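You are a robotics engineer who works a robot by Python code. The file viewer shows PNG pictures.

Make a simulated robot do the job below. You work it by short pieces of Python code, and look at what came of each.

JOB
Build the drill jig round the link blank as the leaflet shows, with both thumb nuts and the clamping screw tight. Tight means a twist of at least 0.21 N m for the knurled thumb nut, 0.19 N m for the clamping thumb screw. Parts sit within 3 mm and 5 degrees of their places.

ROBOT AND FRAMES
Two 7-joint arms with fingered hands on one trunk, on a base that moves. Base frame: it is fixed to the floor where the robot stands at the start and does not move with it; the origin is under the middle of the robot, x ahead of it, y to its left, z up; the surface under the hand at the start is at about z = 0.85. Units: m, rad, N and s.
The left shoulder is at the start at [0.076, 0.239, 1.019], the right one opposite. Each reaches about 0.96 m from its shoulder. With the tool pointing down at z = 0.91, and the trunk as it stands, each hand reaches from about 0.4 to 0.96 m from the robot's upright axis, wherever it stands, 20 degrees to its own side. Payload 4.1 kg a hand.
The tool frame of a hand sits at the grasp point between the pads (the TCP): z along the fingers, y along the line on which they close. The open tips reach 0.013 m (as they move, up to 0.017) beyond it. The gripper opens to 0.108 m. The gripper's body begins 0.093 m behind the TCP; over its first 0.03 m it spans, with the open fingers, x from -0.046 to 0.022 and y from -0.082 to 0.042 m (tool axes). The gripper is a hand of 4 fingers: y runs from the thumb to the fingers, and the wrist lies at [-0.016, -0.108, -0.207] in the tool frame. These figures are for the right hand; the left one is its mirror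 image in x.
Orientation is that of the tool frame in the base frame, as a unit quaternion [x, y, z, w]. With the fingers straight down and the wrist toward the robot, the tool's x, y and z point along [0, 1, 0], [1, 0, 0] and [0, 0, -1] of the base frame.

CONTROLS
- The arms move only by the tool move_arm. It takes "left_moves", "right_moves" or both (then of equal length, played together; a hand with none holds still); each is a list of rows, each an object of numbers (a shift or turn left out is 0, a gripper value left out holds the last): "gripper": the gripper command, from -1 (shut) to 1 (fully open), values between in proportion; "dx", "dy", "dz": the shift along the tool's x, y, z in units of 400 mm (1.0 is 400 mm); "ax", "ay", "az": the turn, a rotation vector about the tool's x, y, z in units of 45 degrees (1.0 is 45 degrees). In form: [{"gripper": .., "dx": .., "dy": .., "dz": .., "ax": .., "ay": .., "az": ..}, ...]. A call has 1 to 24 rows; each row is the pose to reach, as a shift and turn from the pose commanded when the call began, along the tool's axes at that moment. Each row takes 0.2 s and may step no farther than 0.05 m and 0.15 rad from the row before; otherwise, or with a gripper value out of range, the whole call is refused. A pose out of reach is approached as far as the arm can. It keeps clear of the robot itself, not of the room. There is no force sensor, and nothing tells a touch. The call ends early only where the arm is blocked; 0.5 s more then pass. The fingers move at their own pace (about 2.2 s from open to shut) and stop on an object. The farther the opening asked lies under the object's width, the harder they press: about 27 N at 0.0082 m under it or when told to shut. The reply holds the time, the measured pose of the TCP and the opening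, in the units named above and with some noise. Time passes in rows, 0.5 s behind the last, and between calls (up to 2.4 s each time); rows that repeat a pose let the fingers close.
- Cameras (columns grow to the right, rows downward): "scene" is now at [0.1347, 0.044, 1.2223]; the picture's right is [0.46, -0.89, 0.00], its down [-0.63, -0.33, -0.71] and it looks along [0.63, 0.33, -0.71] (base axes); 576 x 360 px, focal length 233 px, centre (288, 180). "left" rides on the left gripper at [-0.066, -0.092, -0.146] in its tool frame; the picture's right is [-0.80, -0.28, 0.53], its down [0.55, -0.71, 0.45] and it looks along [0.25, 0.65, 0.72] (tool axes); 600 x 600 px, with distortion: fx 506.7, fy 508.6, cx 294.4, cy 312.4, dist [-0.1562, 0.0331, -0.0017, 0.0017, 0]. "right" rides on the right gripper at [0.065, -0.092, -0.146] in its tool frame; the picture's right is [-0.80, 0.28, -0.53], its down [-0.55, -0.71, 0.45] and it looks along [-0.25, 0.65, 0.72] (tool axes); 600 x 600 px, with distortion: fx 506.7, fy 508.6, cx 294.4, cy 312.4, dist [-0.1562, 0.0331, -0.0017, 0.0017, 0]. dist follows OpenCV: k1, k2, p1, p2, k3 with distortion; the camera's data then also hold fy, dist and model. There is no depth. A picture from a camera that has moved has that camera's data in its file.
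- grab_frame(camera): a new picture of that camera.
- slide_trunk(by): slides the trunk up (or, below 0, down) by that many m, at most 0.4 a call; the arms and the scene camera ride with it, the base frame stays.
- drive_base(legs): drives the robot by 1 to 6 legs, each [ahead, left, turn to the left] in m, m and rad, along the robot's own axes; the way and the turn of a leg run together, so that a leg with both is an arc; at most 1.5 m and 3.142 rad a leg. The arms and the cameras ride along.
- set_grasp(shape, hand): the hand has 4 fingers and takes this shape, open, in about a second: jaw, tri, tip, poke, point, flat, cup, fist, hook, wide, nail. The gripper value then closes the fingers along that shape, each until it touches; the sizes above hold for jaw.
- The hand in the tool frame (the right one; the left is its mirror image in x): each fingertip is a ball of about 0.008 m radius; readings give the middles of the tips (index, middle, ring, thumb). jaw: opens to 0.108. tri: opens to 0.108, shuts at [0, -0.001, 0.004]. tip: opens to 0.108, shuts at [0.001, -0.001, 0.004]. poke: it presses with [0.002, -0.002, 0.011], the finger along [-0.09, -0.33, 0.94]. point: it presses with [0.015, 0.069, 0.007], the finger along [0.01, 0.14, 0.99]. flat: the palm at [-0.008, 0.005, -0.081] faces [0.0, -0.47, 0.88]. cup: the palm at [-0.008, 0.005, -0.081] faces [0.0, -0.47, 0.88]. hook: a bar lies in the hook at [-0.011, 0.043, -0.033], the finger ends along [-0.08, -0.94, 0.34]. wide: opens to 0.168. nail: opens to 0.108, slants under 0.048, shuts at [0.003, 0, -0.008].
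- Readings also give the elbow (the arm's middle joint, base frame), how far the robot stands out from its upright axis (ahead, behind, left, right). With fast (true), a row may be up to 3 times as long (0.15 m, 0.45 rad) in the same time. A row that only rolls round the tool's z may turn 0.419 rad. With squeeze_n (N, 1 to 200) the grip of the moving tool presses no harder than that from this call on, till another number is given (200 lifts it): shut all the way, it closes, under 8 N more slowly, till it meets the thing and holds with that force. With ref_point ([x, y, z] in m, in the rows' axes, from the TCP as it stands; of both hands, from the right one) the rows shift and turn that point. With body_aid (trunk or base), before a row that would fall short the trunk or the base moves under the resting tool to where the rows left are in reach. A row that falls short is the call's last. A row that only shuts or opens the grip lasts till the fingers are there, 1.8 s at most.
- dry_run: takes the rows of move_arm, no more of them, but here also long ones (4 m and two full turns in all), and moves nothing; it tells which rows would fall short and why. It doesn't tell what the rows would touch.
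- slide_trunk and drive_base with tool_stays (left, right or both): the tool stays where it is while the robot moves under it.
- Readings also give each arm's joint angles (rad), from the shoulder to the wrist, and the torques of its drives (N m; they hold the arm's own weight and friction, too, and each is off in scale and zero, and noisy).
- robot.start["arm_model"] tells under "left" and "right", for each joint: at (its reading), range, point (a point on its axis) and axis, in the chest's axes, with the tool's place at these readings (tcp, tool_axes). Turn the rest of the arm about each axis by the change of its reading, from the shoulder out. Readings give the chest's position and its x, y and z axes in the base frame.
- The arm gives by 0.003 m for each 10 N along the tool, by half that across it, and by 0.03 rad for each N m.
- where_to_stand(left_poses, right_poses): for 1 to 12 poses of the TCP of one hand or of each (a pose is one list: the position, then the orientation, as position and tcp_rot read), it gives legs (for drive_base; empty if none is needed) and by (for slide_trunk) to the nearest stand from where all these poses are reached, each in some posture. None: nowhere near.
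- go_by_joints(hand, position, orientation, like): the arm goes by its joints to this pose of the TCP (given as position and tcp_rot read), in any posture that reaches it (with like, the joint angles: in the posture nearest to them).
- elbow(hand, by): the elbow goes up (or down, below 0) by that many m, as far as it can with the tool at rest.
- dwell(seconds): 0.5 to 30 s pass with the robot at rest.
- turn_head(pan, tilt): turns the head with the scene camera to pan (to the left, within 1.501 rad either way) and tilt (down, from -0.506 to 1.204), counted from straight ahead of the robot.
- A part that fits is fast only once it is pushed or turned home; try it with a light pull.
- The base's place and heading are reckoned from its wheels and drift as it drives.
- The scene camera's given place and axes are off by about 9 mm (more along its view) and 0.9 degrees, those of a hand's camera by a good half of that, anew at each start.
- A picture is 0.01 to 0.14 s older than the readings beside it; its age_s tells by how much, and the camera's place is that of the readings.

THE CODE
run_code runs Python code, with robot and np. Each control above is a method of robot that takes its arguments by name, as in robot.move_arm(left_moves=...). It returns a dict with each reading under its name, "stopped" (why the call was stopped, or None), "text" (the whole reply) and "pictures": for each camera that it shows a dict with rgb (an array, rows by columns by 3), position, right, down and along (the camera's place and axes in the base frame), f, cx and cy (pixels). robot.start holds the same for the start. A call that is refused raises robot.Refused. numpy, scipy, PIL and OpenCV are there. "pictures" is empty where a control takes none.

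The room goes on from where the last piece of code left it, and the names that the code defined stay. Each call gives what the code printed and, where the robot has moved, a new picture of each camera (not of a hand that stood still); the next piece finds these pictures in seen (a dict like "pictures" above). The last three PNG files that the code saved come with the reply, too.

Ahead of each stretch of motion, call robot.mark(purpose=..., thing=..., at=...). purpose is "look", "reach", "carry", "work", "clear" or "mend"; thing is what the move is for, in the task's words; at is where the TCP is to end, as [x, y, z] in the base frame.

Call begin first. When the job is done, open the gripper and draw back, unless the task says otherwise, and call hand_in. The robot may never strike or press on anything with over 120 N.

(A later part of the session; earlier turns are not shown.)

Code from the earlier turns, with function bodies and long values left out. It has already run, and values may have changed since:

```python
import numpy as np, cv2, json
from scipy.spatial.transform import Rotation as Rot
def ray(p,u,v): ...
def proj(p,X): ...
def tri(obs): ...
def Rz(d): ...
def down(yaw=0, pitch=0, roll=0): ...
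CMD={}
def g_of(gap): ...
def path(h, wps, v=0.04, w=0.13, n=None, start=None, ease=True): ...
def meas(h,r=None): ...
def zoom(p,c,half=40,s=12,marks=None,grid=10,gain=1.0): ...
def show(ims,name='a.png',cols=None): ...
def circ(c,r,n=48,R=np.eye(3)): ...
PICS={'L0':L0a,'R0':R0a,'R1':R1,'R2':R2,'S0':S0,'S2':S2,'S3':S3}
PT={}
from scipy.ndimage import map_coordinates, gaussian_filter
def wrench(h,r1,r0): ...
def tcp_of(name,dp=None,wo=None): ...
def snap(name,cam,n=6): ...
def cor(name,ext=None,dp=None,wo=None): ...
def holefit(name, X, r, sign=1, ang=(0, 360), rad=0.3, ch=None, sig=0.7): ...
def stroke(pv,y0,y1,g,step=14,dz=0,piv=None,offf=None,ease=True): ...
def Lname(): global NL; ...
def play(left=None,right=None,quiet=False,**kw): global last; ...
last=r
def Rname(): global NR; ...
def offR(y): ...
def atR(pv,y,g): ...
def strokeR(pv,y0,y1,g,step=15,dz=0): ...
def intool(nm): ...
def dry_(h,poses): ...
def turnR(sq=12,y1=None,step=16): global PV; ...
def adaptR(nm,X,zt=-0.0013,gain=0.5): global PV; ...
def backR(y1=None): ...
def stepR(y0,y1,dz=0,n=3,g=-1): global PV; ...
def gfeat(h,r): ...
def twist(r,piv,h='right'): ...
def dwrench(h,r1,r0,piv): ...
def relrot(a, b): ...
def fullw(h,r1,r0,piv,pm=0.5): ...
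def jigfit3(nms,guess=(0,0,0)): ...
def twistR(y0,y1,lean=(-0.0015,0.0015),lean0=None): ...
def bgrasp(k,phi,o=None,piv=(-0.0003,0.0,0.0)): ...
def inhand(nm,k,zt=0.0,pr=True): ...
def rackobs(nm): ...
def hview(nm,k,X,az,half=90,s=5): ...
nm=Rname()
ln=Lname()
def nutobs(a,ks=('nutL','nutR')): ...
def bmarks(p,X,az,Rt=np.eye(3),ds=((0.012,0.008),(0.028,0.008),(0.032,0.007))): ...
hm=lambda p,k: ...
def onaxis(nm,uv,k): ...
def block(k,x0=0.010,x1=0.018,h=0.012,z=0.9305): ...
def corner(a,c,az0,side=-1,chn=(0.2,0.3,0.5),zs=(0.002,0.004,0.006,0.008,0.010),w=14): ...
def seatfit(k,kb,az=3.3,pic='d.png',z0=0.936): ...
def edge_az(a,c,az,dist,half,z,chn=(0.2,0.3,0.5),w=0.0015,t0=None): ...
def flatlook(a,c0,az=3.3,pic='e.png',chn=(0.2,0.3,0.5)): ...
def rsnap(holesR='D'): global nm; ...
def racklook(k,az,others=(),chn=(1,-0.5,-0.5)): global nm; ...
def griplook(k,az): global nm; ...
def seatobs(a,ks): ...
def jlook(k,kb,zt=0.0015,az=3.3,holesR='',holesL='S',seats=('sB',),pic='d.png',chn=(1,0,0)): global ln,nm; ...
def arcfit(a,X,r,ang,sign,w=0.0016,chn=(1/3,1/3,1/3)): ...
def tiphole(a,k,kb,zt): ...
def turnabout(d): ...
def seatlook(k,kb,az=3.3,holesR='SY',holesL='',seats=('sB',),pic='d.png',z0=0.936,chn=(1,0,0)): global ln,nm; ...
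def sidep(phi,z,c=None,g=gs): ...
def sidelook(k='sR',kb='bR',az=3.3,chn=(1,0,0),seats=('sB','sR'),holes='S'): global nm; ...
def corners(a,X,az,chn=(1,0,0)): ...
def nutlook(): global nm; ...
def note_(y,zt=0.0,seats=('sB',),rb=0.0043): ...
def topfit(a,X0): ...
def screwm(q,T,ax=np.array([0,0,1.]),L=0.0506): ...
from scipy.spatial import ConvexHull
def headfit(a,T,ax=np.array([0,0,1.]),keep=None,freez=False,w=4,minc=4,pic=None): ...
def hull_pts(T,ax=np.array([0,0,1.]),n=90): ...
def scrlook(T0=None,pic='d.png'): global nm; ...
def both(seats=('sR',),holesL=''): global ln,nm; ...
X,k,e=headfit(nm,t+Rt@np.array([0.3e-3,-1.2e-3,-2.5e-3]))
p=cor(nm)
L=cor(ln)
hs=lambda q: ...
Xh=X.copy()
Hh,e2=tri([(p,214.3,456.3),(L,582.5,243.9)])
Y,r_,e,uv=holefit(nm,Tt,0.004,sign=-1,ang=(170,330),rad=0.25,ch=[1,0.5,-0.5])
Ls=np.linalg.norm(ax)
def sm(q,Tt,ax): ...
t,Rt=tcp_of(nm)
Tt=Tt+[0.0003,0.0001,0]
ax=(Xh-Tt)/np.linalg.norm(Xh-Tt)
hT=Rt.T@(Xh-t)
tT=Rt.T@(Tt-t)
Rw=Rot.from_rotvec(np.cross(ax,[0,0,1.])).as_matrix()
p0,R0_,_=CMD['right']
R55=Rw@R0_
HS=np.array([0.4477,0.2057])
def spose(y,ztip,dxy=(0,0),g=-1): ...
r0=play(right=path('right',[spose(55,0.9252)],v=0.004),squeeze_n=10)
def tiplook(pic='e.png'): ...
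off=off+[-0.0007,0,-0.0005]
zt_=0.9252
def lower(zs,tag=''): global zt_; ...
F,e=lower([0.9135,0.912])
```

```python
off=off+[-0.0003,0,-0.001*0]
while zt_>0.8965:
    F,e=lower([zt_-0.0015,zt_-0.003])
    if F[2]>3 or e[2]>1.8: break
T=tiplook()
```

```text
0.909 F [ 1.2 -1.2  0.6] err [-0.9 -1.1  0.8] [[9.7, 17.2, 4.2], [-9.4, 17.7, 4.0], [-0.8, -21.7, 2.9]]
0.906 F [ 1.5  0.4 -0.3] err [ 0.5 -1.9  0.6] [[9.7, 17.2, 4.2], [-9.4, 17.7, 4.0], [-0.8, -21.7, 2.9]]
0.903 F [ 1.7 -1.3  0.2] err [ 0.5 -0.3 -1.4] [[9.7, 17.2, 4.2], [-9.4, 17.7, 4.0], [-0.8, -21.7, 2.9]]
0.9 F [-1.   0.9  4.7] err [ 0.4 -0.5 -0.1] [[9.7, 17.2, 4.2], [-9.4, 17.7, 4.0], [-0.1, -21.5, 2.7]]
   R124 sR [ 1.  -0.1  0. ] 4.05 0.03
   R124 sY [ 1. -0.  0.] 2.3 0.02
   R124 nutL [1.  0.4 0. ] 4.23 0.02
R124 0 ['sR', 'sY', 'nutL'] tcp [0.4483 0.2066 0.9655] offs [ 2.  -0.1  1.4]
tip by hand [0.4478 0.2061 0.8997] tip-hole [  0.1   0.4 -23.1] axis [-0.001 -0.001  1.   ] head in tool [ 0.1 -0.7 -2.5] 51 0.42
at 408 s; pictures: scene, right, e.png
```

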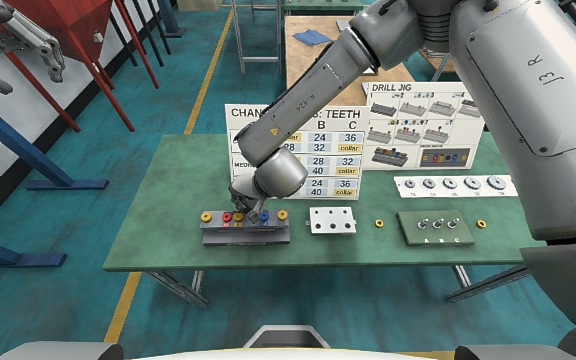

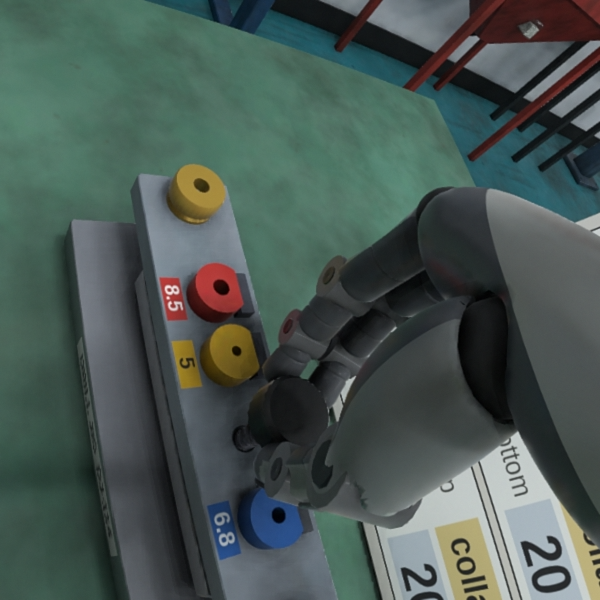

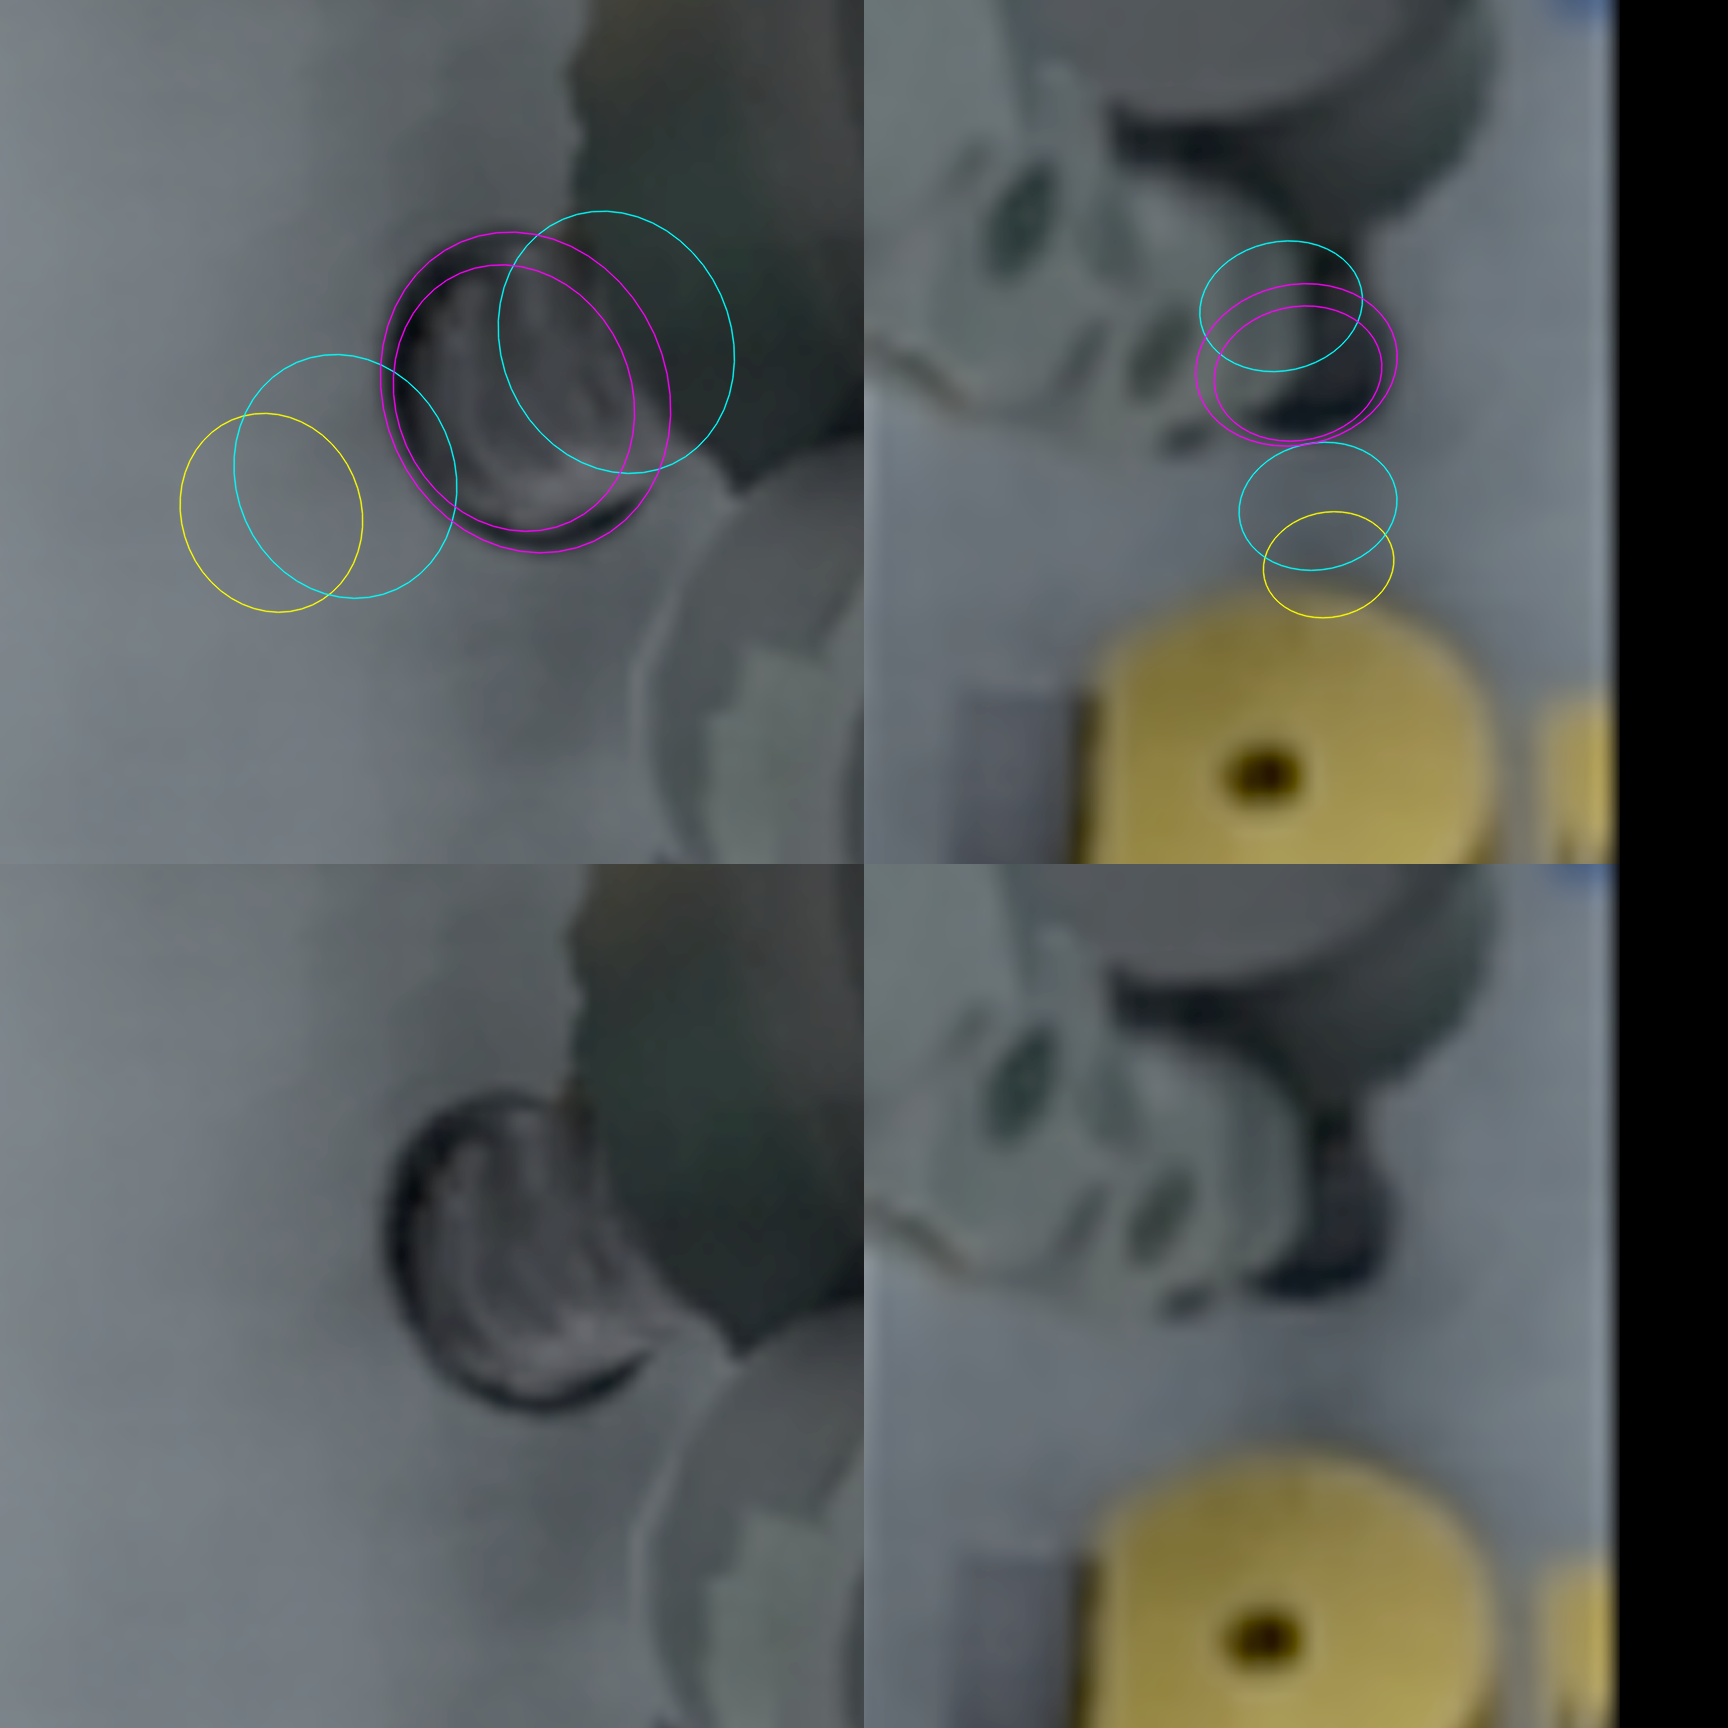

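```python
robot.mark(purpose='work',thing='clamping thumb screw: run it down',at=[0.4477,0.2057,0.959])
p0,R0_,_=CMD['right'];H0=p0+R0_@hT;print(H0,H0-[HS[0],HS[1],0.9682])
H1=np.r_[HS+[0.0023,0.0003],H0[2]+0.0002]
tilt=Rot.from_matrix(R55@down(55).T).as_rotvec();P=[]
ys=[51,44,36.5,29,21]+list(np.linspace(21,-237,17)[1:])+[-245]
for i,yy in enumerate(ys):
    u=min(1,(i+1)/5);R_=Rz(yy-55)@Rot.from_rotvec(tilt*(1-u)).as_matrix()@down(55);H=H0*(1-u)+H1*u+[0,0,-0.0015*(55-yy)/360];P.append((H-R_@hT,R_,-1))
dry_('right',P);print(len(P))
r=play(right=P,squeeze_n=10);print(r['right_fingertips']);twist(r,hT+[0,0,0.007])
PV=H+0
robot.grab_frame(camera='right');nm=Rname();snap(nm,'right');ln=Lname();snap(ln,'left')
t,Rt=tcp_of(nm);X,k,e=headfit(nm,t+Rt@hT,pic='e.png');print(np.round(X,4),k,e,np.round(Rt.T@(X-t)*1e3,1))
```

```text
[0.4497 0.2059 0.9695] [0.002  0.0002 0.0013]
22
right t 412.9 pos [0.45   0.205  0.9664] err mm [ 0.3 -1.9  0.5] rot err deg [ 0.   0.4 -0.2] gap 0.0213 
   q [1.326, 0.515, -1.543, 1.58, -1.211, 0.78, 2.217] tau [22.72, 7.53, 12.59, 0.8, 0.68, -0.3, 0.36] stopped None
[[0.0095, 0.0171, 0.0047], [-0.0094, 0.0177, 0.004], [-0.0278, -0.0057, -0.071], [-0.0001, -0.0215, 0.0027]]
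   F [-2.4 -1.8 -1.2] Mz -0.03 +- 0.13
[0.4464 0.2062 0.9672] 55 0.41 [-0.1 -0.4 -2.5]
at 413 s; pictures: scene, right, e.png
```

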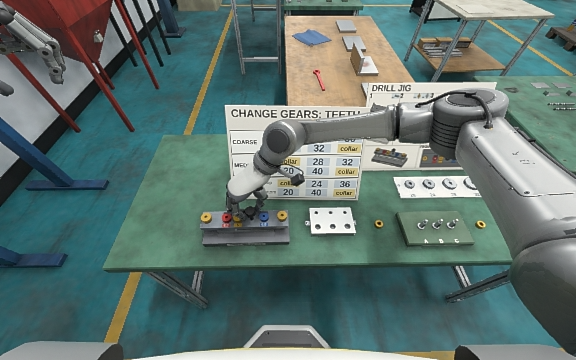

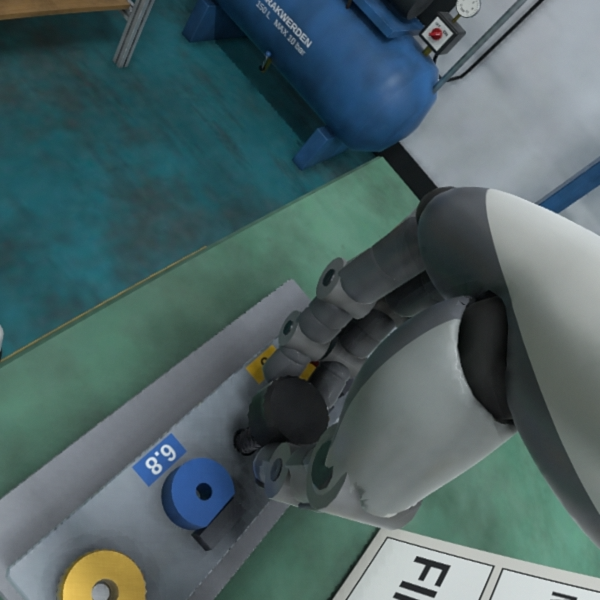

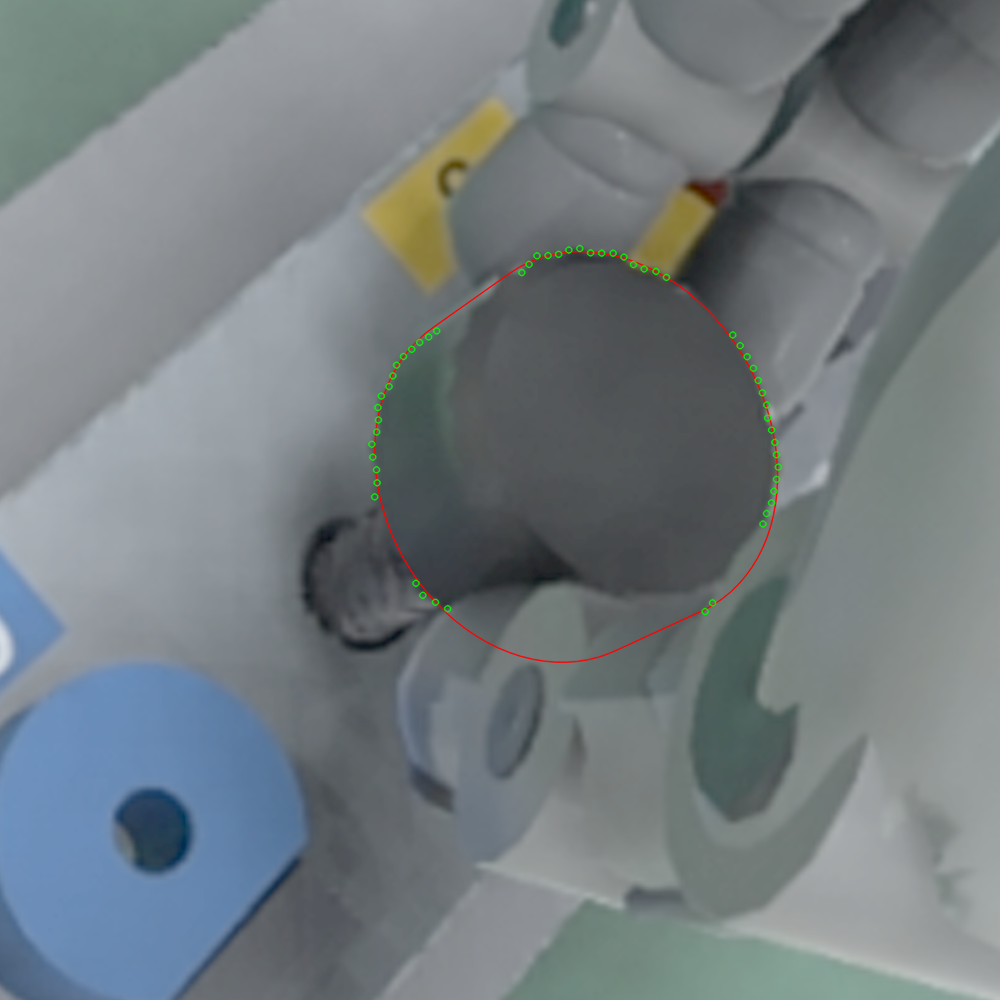

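```python
sT=np.array([0.0002,0.0012,-0.0025]);gS=g_of(0.042);HZ=[]
def atS(y,g,dz=0,lean=(0,0)): R_=down(y);return (PV+[0,0,dz]-R_@sT+R_@np.r_[lean,0],R_,g)
def backS(y0=-245,y1=55):
    p0,R0_,_=CMD['right'];P=[(p0,R0_,gS)];Q=stroke(PV,y0,y1,gS,step=22,piv=sT)
    d=p0-atS(y0,gS)[0];P+=[(q[0]+d*max(0,1-(i+1)/5),q[1],gS) for i,q in enumerate(Q)];dry_('right',P)
    return play(right=P,quiet=True)
def headlook(seats=('sR','sY'),pic='e.png'):
    both(seats);t,Rt=tcp_of(nm);X,k,e=headfit(nm,t+Rt@sT);p=cor(nm);L=cor(ln)
    o,d=ray(p,*proj(p,X));s_=((np.r_[HS,0]-o)[:2]@d[:2])/(d[:2]@d[:2]);Xa=o+d*s_
    Xa,k,e=headfit(nm,Xa);XL,kL,eL=headfit(ln,Xa,w=2.5,minc=3)
    Xt,et=tri([(p,*proj(p,Xa)),(L,*proj(L,XL))])
    print('head on axis',np.round(Xa,4),k,e,'left',np.round((XL-Xa)*1e3,1),kL,eL,'tri',np.round(Xt,4),'in tool',np.round(Rt.T@(Xa-t)*1e3,1));HZ.append((Xa[2],Xt[2]))
    hl=lambda q:[proj(q,hull_pts(Xa))[np.r_[ConvexHull(proj(q,hull_pts(Xa))).vertices]],proj(q,circ(Xa,0.0128))]
    show([zoom(p,proj(p,Xa-[0,0,0.015]),75,5,marks=hl(p),grid=0,gain=1.6),zoom(L,proj(L,Xa-[0,0,0.015]),37,10,marks=hl(L),grid=0,gain=1.6)],pic);return Xa,Rt.T@(Xa-t)
r0=backS();Xa,ct=headlook()
```

```text
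R126 sR [ 0.7 -1.6  0. ] 4.03 0.02
   R126 sY [ 0.5 -1.5  0. ] 2.32 0.02
   R126 nutL [ 0.7 -1.3  0. ] 4.2 0.03
R126 0 ['sR', 'sY', 'nutL'] tcp [0.4462 0.2041 0.963 ] offs [3.3 0.9 2.9]
head on axis [0.4478 0.2059 0.9668] 75 0.39 left [-0.9 -0.7  0. ] 75 0.39 tri [0.4469 0.2057 0.9677] in tool [-0.3  2.4 -3.8]
at 418 s; pictures: scene, right, e.png
```

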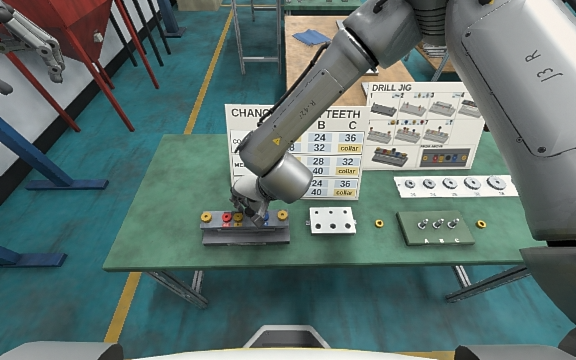

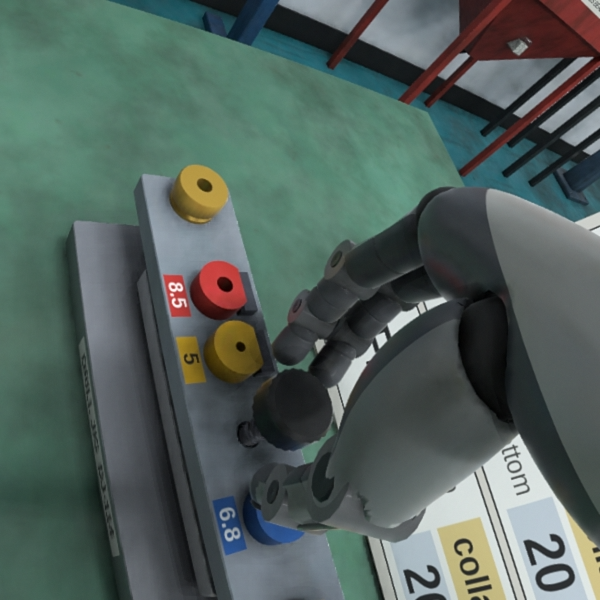

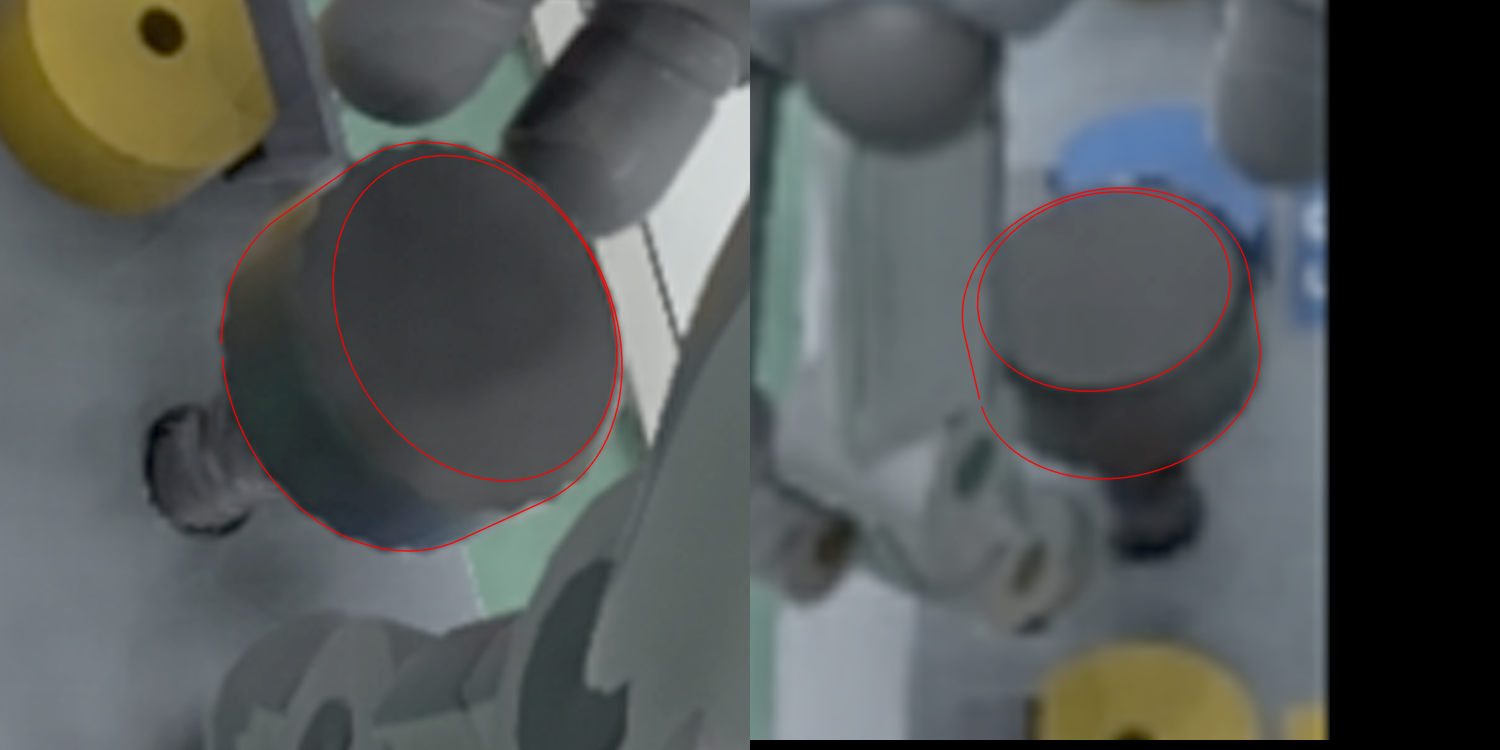

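```python
sT=np.array([0.0,0.0018,-0.003]);PV=np.r_[HS+[0.0029,0.0007],0.9671+0.0022]
def turnS(sq=10,y0=55,y1=-245,pitch=0.0015,step=16):
    global PV
    dz=-pitch*(y0-y1)/360;p0,R0_,_=CMD['right'];Q=stroke(PV,y0,y1,-1,step=step,dz=dz,piv=sT);d=p0-atS(y0,-1)[0]
    P=[(p0,R0_,-1)]+[(q[0]+d*max(0,1-(i+1)/5),q[1],-1) for i,q in enumerate(Q)];dry_('right',P)
    r=play(right=P,squeeze_n=sq,quiet=True);PV=PV+[0,0,dz]
    print('end: err',np.round((meas('right',r)[0]-CMD['right'][0])*1e3,1),'rot',np.round(np.degrees(Rot.from_matrix(meas('right',r)[1]@CMD['right'][1].T).as_rotvec()),1),'tips',np.round(np.array(r['right_fingertips'])[[0,1,3]]*1e3,1).tolist());twist(r,sT+[0,0,0.007]);return r
r=turnS();r0=backS();Xa,ct=headlook()
```

```text
end: err [ 0.  -0.2  0.4] rot [0.1 0.2 0.3] tips [[10.0, 19.3, 4.5], [-8.2, 18.4, 4.3], [-0.8, -18.9, 3.0]]
   F [-1.8 -1.5  0.6] Mz 0.03 +- 0.13
   R127 sR [-0.8 -1.1  0. ] 4.03 0.02
   R127 sY [-0.9 -0.9  0. ] 2.33 0.01
   R127 nutL [-0.8 -0.8  0. ] 4.22 0.03
R127 0 ['sR', 'sY', 'nutL'] tcp [0.4457 0.2049 0.9622] offs [ 3.9 -0.   2.8]
head on axis [0.4477 0.2058 0.9655] 76 0.38 left [-0.6 -0.8  0. ] 78 0.2 tri [0.447  0.2056 0.9664] in tool [-1.1  1.9 -3.3]
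at 428 s; pictures: scene, e.png
```

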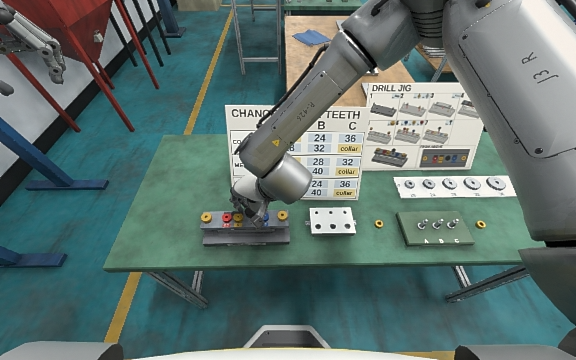

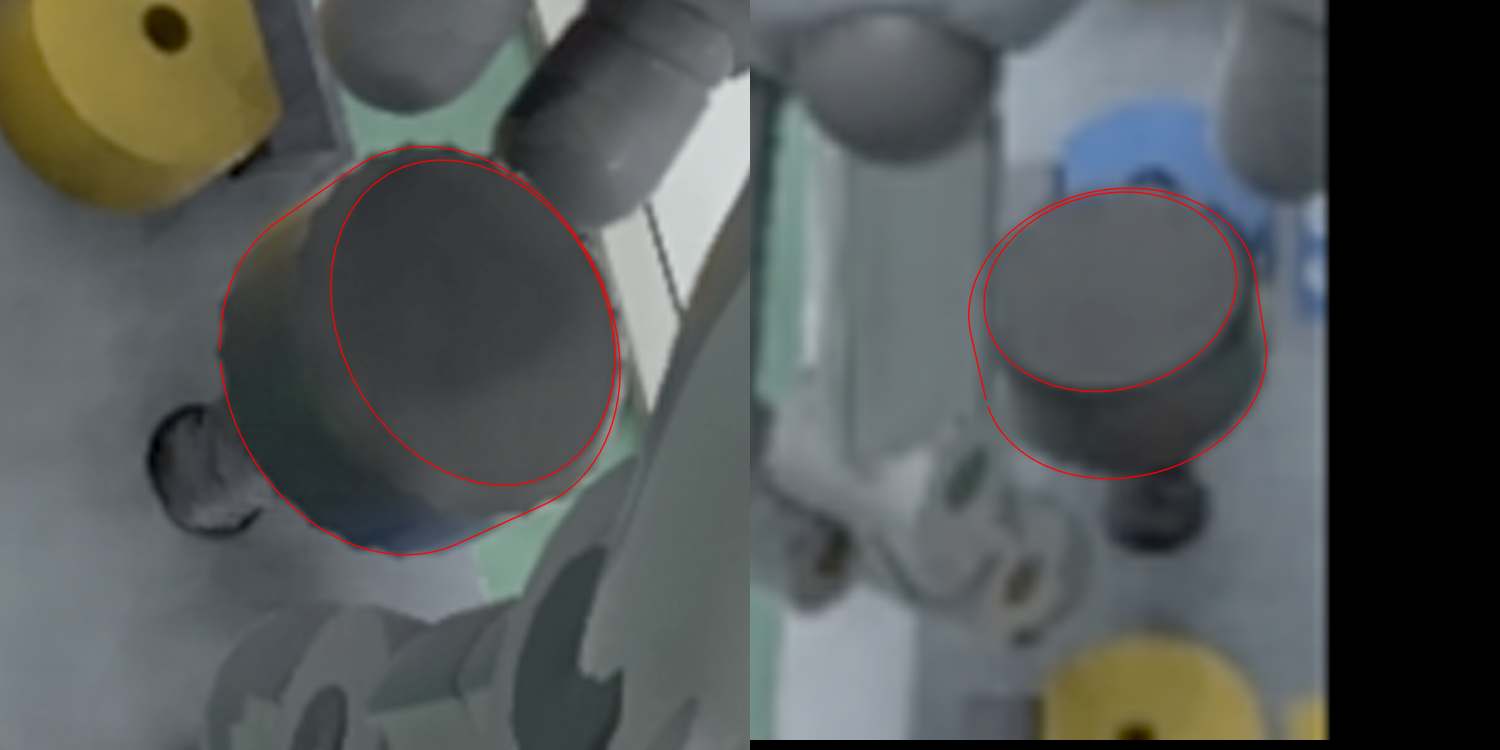

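```python
D55=np.array([0.0008,-0.0004,0])
def backS(y0=-245,y1=55):
    p0,R0_,_=CMD['right'];P=[(p0,R0_,gS)];Q=stroke(PV,y0,y1,gS,step=22,piv=sT);n=len(Q)
    d=p0-atS(y0,gS)[0];P+=[(q[0]+d*max(0,1-(i+1)/5)+D55*max(0,1-(n-1-i)/5),q[1],gS if i<n-1 else g_of(0.038)) for i,q in enumerate(Q)];dry_('right',P)
    return play(right=P,quiet=True)
def turnS(sq=10,y0=55,y1=-245,pitch=0.0015,step=16,shift=None):
    global PV
    dz=-pitch*(y0-y1)/360;p0,R0_,g0=CMD['right'];P=[]
    if shift is not None: p0=p0+shift;P=[(p0,R0_,g_of(0.036))]
    Q=stroke(PV,y0,y1,-1,step=step,dz=dz,piv=sT);d=p0-atS(y0,-1)[0]
    P+=[(p0,R0_,-1)]+[(q[0]+d*max(0,1-(i+1)/5),q[1],-1) for i,q in enumerate(Q)];dry_('right',P)
    r=play(right=P,squeeze_n=sq,quiet=True);PV=PV+[0,0,dz]
    print('end: err',np.round((meas('right',r)[0]-CMD['right'][0])*1e3,1),'rot',np.round(np.degrees(Rot.from_matrix(meas('right',r)[1]@CMD['right'][1].T).as_rotvec()),1),'tips',np.round(np.array(r['right_fingertips'])[[0,1,3]]*1e3,1).tolist());twist(r,sT+[0,0,0.007]);return r
r=turnS(shift=D55);r0=backS();Xa,ct=headlook()
```

```text
end: err [-0.2  0.7 -1.3] rot [-0.2 -0.   0.1] tips [[9.6, 19.6, 4.9], [-9.0, 17.8, 3.6], [-0.7, -20.7, 3.1]]
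   F [-2.4 -3.   0.3] Mz 0.08 +- 0.13
   R128 sR [0.2 1.  0. ] 4.05 0.03
   R128 sY [0.1 1.  0. ] 2.35 0.01
   R128 nutL [0.2 1.6 0. ] 4.23 0.02
R128 0 ['sR', 'sY', 'nutL'] tcp [0.4459 0.2047 0.9619] offs [ 4.5 -0.2  1.9]
head on axis [0.4476 0.2059 0.9644] 72 0.4 left [-0.6 -0.8  0. ] 74 0.22 tri [0.4469 0.2057 0.9653] in tool [-0.7  2.  -2.5]
at 439 s; pictures: scene, right, e.png
```

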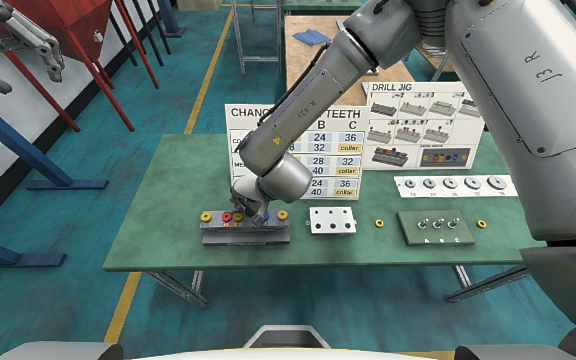

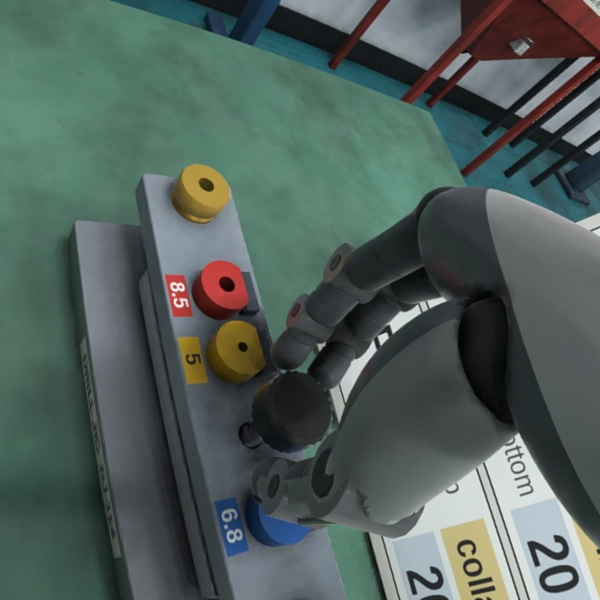

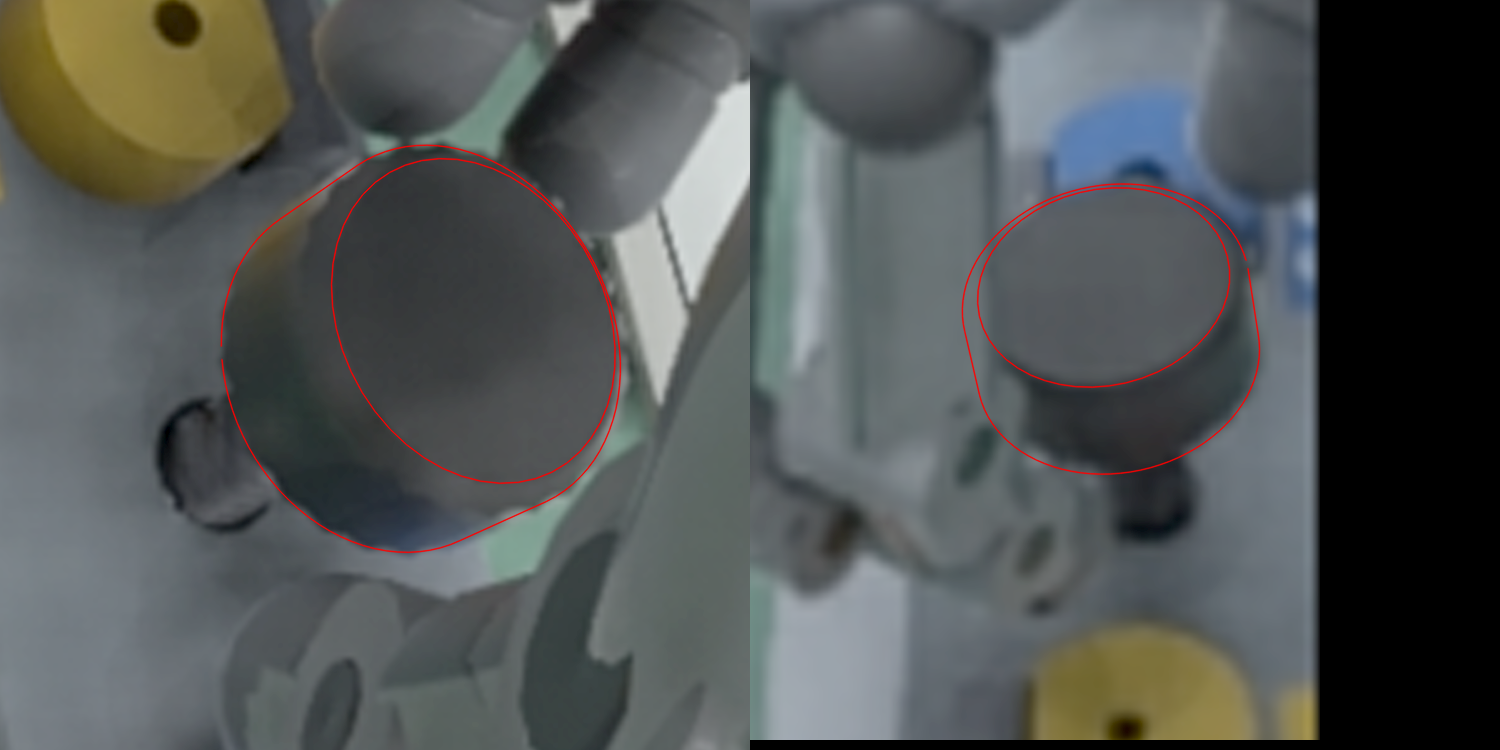

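```python
def moreS(y0,y1,sq=10,pitch=0.0015,step=16,lean=(0,0)):
    global PV
    dz=-pitch*(y0-y1)/360;P=stroke(PV,y0,y1,-1,step=step,dz=dz,piv=sT);dry_('right',P)
    r=play(right=P,squeeze_n=sq,quiet=True);PV=PV+[0,0,dz]
    print(y1,'err',np.round((meas('right',r)[0]-CMD['right'][0])*1e3,1),'rot',np.round(np.degrees(Rot.from_matrix(meas('right',r)[1]@CMD['right'][1].T).as_rotvec()),1),'tips',np.round(np.array(r['right_fingertips'])[[0,1,3]]*1e3,1).tolist());twist(r,sT+[0,0,0.007]);return r
def Mz(r):
    import io,contextlib
    b=io.StringIO()
    with contextlib.redirect_stdout(b): twist(r,sT+[0,0,0.007])
    return float(b.getvalue().split('Mz')[1].split()[0])
def landed(r):
    tp=np.array(r['right_fingertips'])*1e3
    return Mz(r)<-0.17 or abs(tp[0,0]-9.7)>2.2 or abs(tp[1,0]+9)>2.2
r=turnS(y1=-105);y=-105
if not landed(r):
    r=moreS(-105,-245);y=-245
    if not landed(r): r0=backS();y=55;Xa,ct=headlook()
```

```text
end: err [-1.8 -2.4 -0.1] rot [-0.3  0.4 -0.1] tips [[10.4, 17.2, 4.5], [-10.5, 17.7, 4.2], [-1.8, -20.1, 3.2]]
   F [3.6 2.8 0.4] Mz -0.05 +- 0.14
-245 err [-1.4  0.1 -0.5] rot [-0.1  0.4  0.3] tips [[10.4, 17.2, 4.5], [-10.5, 17.7, 4.2], [-1.8, -20.1, 3.2]]
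   F [-0.2 -3.   0.3] Mz 0.10 +- 0.13
   R129 sR [ 0.5 -0.3  0. ] 4.06 0.02
   R129 sY [ 0.5 -0.4  0. ] 2.31 0.03
   R129 nutL [0.6 0.2 0. ] 4.23 0.02
R129 0 ['sR', 'sY', 'nutL'] tcp [0.4464 0.203  0.9608] offs [4.  1.5 1.8]
head on axis [0.4476 0.2056 0.9632] 65 0.38 left [-0.5 -0.4  0. ] 64 0.24 tri [0.4471 0.2055 0.9637] in tool [ 0.5  2.9 -2.4]
at 450 s; pictures: scene, e.png
```

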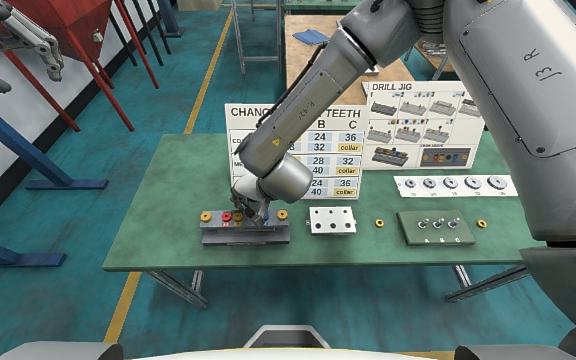

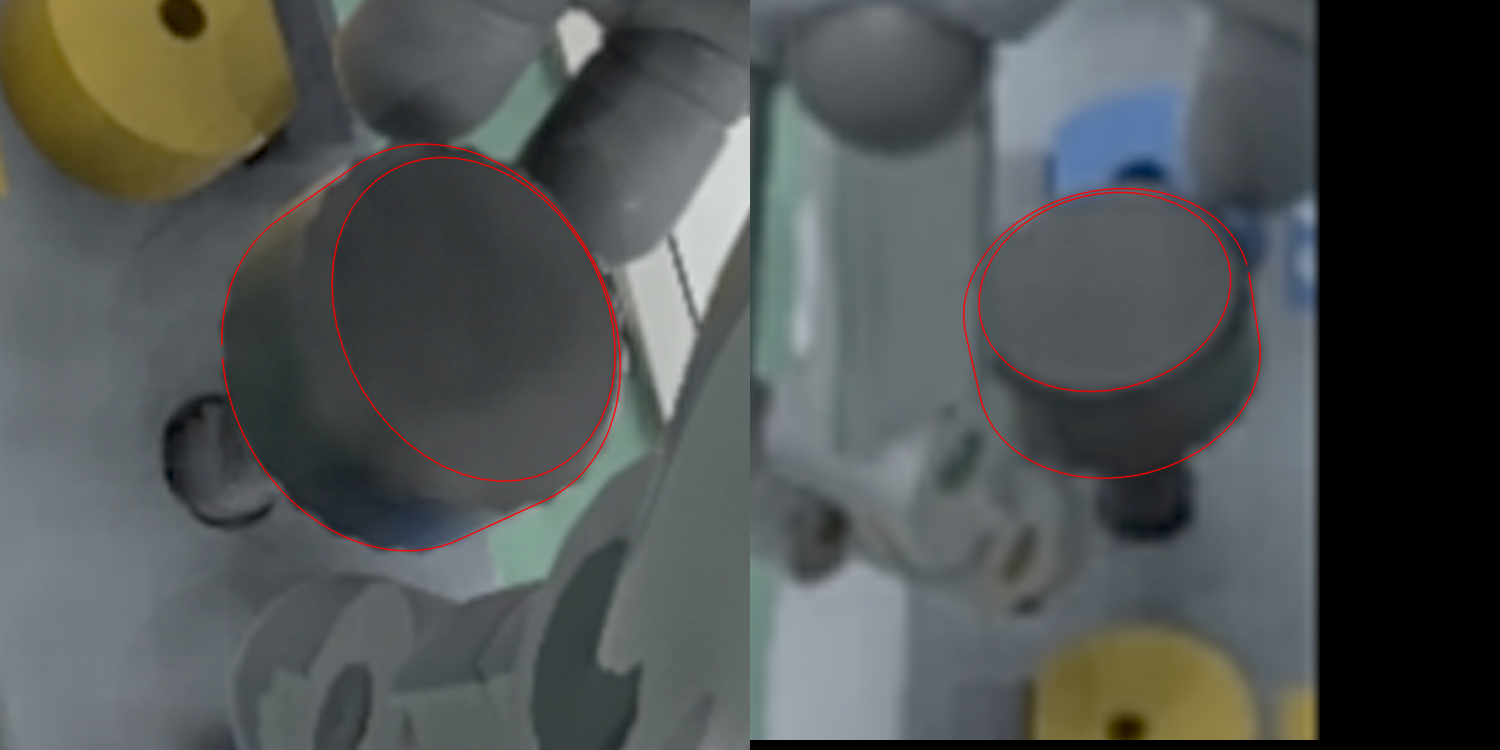

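```python
OY=[-245,-177,-105,-15,55];OV=np.array([[0.5,0,0],[-0.2,0.2,0],[-0.9,-0.4,0],[-0.3,-0.5,0],[0.8,-0.2,0]])*1e-3
offS=lambda y:np.array([np.interp(y,OY,OV[:,i]) for i in range(3)])
sG=np.array([0.0002,0.0006,-0.003])
def moreS(y0,y1,sq=12,pitch=0.0015,step=16,close=False,lean=(0,0)):
    global PV
    dz=-pitch*(y0-y1)/360;p0,R0_,_=CMD['right'];piv=sG-np.r_[lean,0];Q=stroke(PV,y0,y1,-1,step=step,dz=dz,piv=piv,offf=offS);d=p0-(PV-down(y0)@piv+offS(y0));n=min(5,len(Q))
    P=([(p0,R0_,-1)] if close else [])+[(q[0]+d*max(0,1-(i+1)/n),q[1],-1) for i,q in enumerate(Q)];dry_('right',P)
    r=play(right=P,squeeze_n=sq,quiet=True);PV=PV+[0,0,dz]
    print(y1,'err',np.round((meas('right',r)[0]-CMD['right'][0])*1e3,1),'rot',np.round(np.degrees(Rot.from_matrix(meas('right',r)[1]@CMD['right'][1].T).as_rotvec()),1),'tips',np.round(np.array(r['right_fingertips'])[[0,1,3]]*1e3,1).tolist());twist(r,sG+[0,0,0.007]);return r
y=55
for y1 in (-35,-110,-180,-245):
    r=moreS(y,y1,close=(y==55));y=y1
    if landed(r): break
print('stopped at',y)
```

```text
-35 err [-0.4 -1.6 -0.5] rot [-0.2  0.2 -0.1] tips [[9.7, 18.9, 3.6], [-9.7, 16.8, 3.2], [-0.8, -20.1, 2.9]]
   F [1.7 1.2 0. ] Mz -0.08 +- 0.13
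-110 err [-1.5  0.7 -0.3] rot [-0.2  0.3 -0. ] tips [[9.1, 19.5, 4.4], [-9.7, 16.8, 3.2], [-0.8, -20.1, 2.9]]
   F [ 0.5 -3.3  0.2] Mz -0.18 +- 0.14
stopped at -110
at 454 s; pictures: scene, right
```

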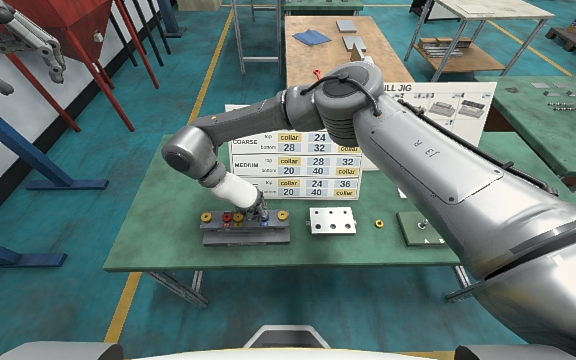

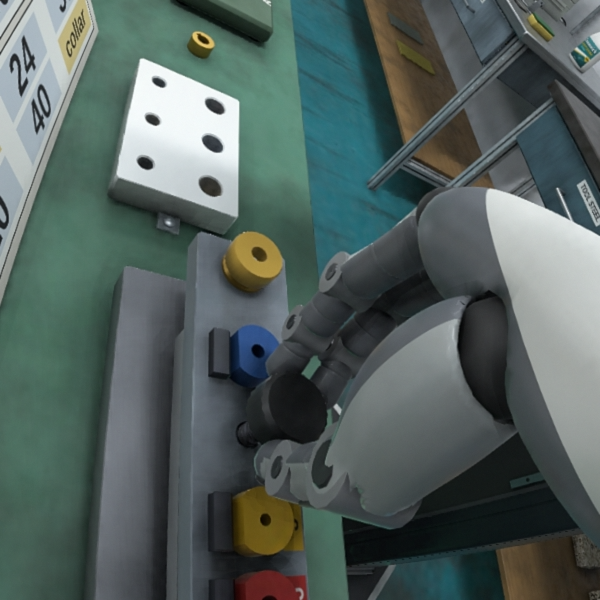

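```python
KN=[]
def knurl(tag=''):
    global nm
    robot.grab_frame(camera='right');nm=Rname();snap(nm,'right');t,Rt=tcp_of(nm);X,k,e=headfit(nm,t+Rt@sG);c_=Rt.T@(X-t);KN.append((nm,c_))
    tp=np.array(last['right_fingertips'])[[0,1,3]]*1e3;rel=tp[:,:2]-c_[:2]*1e3
    # knurl phase on the lower rim, in the tool frame
    p=cor(nm);g=gaussian_filter(p['rgb'].astype(float).mean(2),0.5);th=np.radians(np.arange(48,112,0.5));rr=np.linspace(0.0132,0.0162,61);o=[]
    for a_ in th:
        Q=t+(c_+np.stack([rr*np.sin(a_),rr*np.cos(a_),0.0138+0*rr],1)+[0,0,0])@Rt.T;uv=proj(p,Q);gr=np.gradient(map_coordinates(g,[uv[:,1],uv[:,0]],order=3,mode='nearest',prefilter=False));w=np.maximum(gr,0)**3;o.append((rr*w).sum()/w.sum())
    o=np.array(o);o-=np.polyval(np.polyfit(th,o,2),th);sp=[(abs((o*np.exp(-1j*n*th)).mean()),n) for n in range(14,40)];n=max(sp)[1];z=(o*np.exp(-1j*24*th)).mean()
    print('  ',nm,'head',np.round(c_*1e3,1),k,e,'angles',np.round(np.degrees(np.arctan2(rel[:,0],rel[:,1]))),'r',np.round(np.hypot(*rel.T),1),'cam rot',np.round(np.degrees(Rot.from_matrix(Rt@CMD['right'][1].T).as_rotvec()),2),'knurl n',n,'amp',round(abs(z)*1e3,3),'phase',round(-np.degrees(np.angle(z))/24,1))
    show([zoom(PICS[a],(285,410),55,6,grid=0,gain=2.2) for a,_ in KN[-3:]],'e.png')
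knurl();r=moreS(y,y-40);y-=40;knurl()
```

```text
R130 head [ 1.4  0.6 -3. ] 42 0.23 angles [  22.  -34. -174.] r [20.4 19.6 20.9] cam rot [-0.24  0.15 -0.27] knurl n 18 amp 0.056 phase 0.9
-150 err [-1.   1.5 -0.8] rot [ 0.1  0.4 -0. ] tips [[9.1, 19.5, 4.4], [-10.2, 16.8, 4.0], [-0.8, -20.1, 2.9]]
   F [ 0.2 -3.6 -0.3] Mz -0.07 +- 0.13
   R131 head [ 1.4  0.8 -3. ] 60 0.39 angles [  22.  -36. -174.] r [20.2 19.8 21. ] cam rot [-0.07  0.37 -0.03] knurl n 18 amp 0.057 phase 3.9
at 456 s; pictures: scene, right, e.png
```

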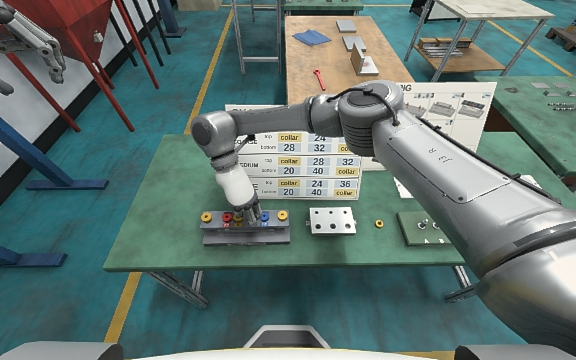

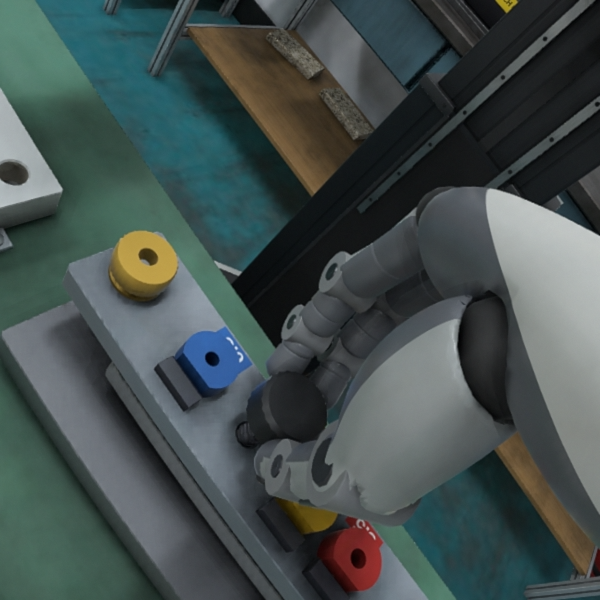

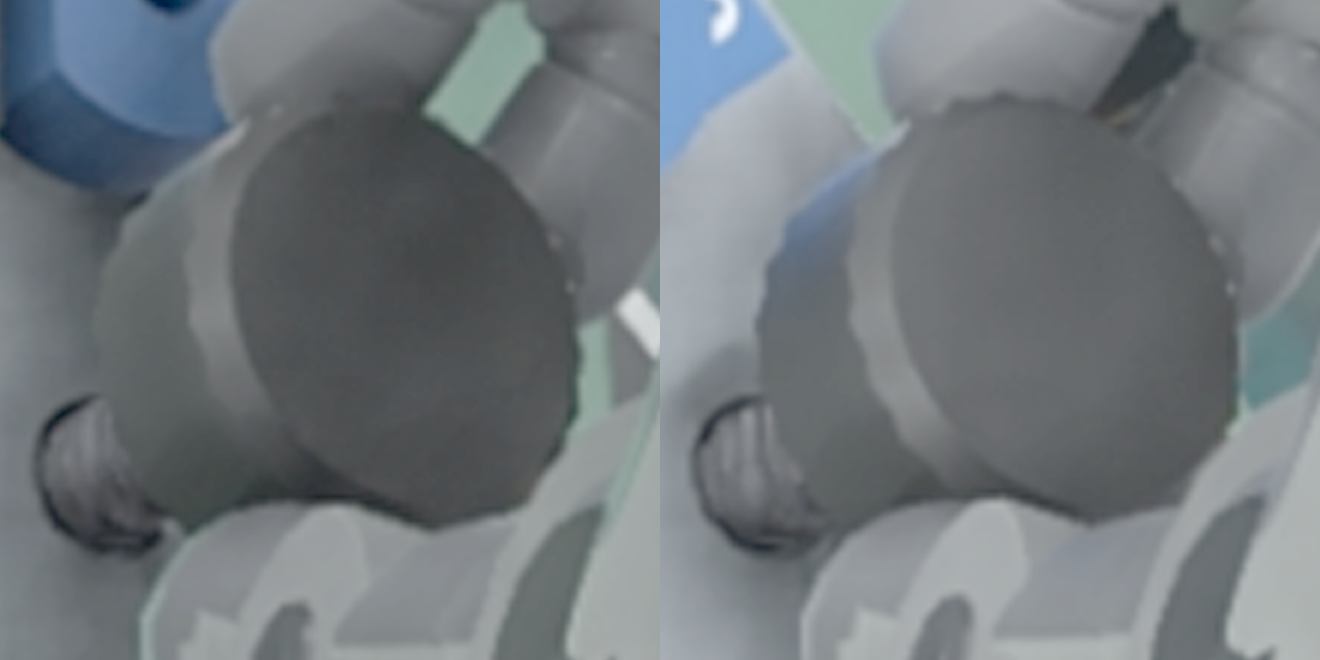

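```python
for y1 in (-200,-245):
    r=moreS(y,y1);y=y1;knurl()
    if landed(r): break
print('stopped at',y)
```

```text
-200 err [ 0.4 -0.7 -0.6] rot [-0.3  0.2  0.6] tips [[11.3, 18.5, 4.5], [-9.5, 19.0, 4.1], [-1.2, -18.1, 1.5]]
   F [-0.1  1.3 -0.8] Mz -0.10 +- 0.12
   R132 head [ 0.4  1.6 -3. ] 53 0.39 angles [  33.  -30. -175.] r [20.1 20.  19.8] cam rot [-0.25  0.33  0.53] knurl n 14 amp 0.124 phase -2.4
-245 err [-1.1 -0.4 -0.4] rot [-0.2  0.2  0.2] tips [[9.5, 17.9, 4.9], [-9.5, 19.0, 4.1], [-0.6, -19.8, 3.1]]
   F [0.6 1.5 0.2] Mz -0.12 +- 0.13
   R133 head [ 0.   0.8 -3. ] 48 0.37 angles [  29.  -28. -178.] r [19.6 20.6 20.6] cam rot [-0.16  0.16  0.23] knurl n 22 amp 0.063 phase -0.6
stopped at -245
at 458 s; pictures: scene, right, e.png
```

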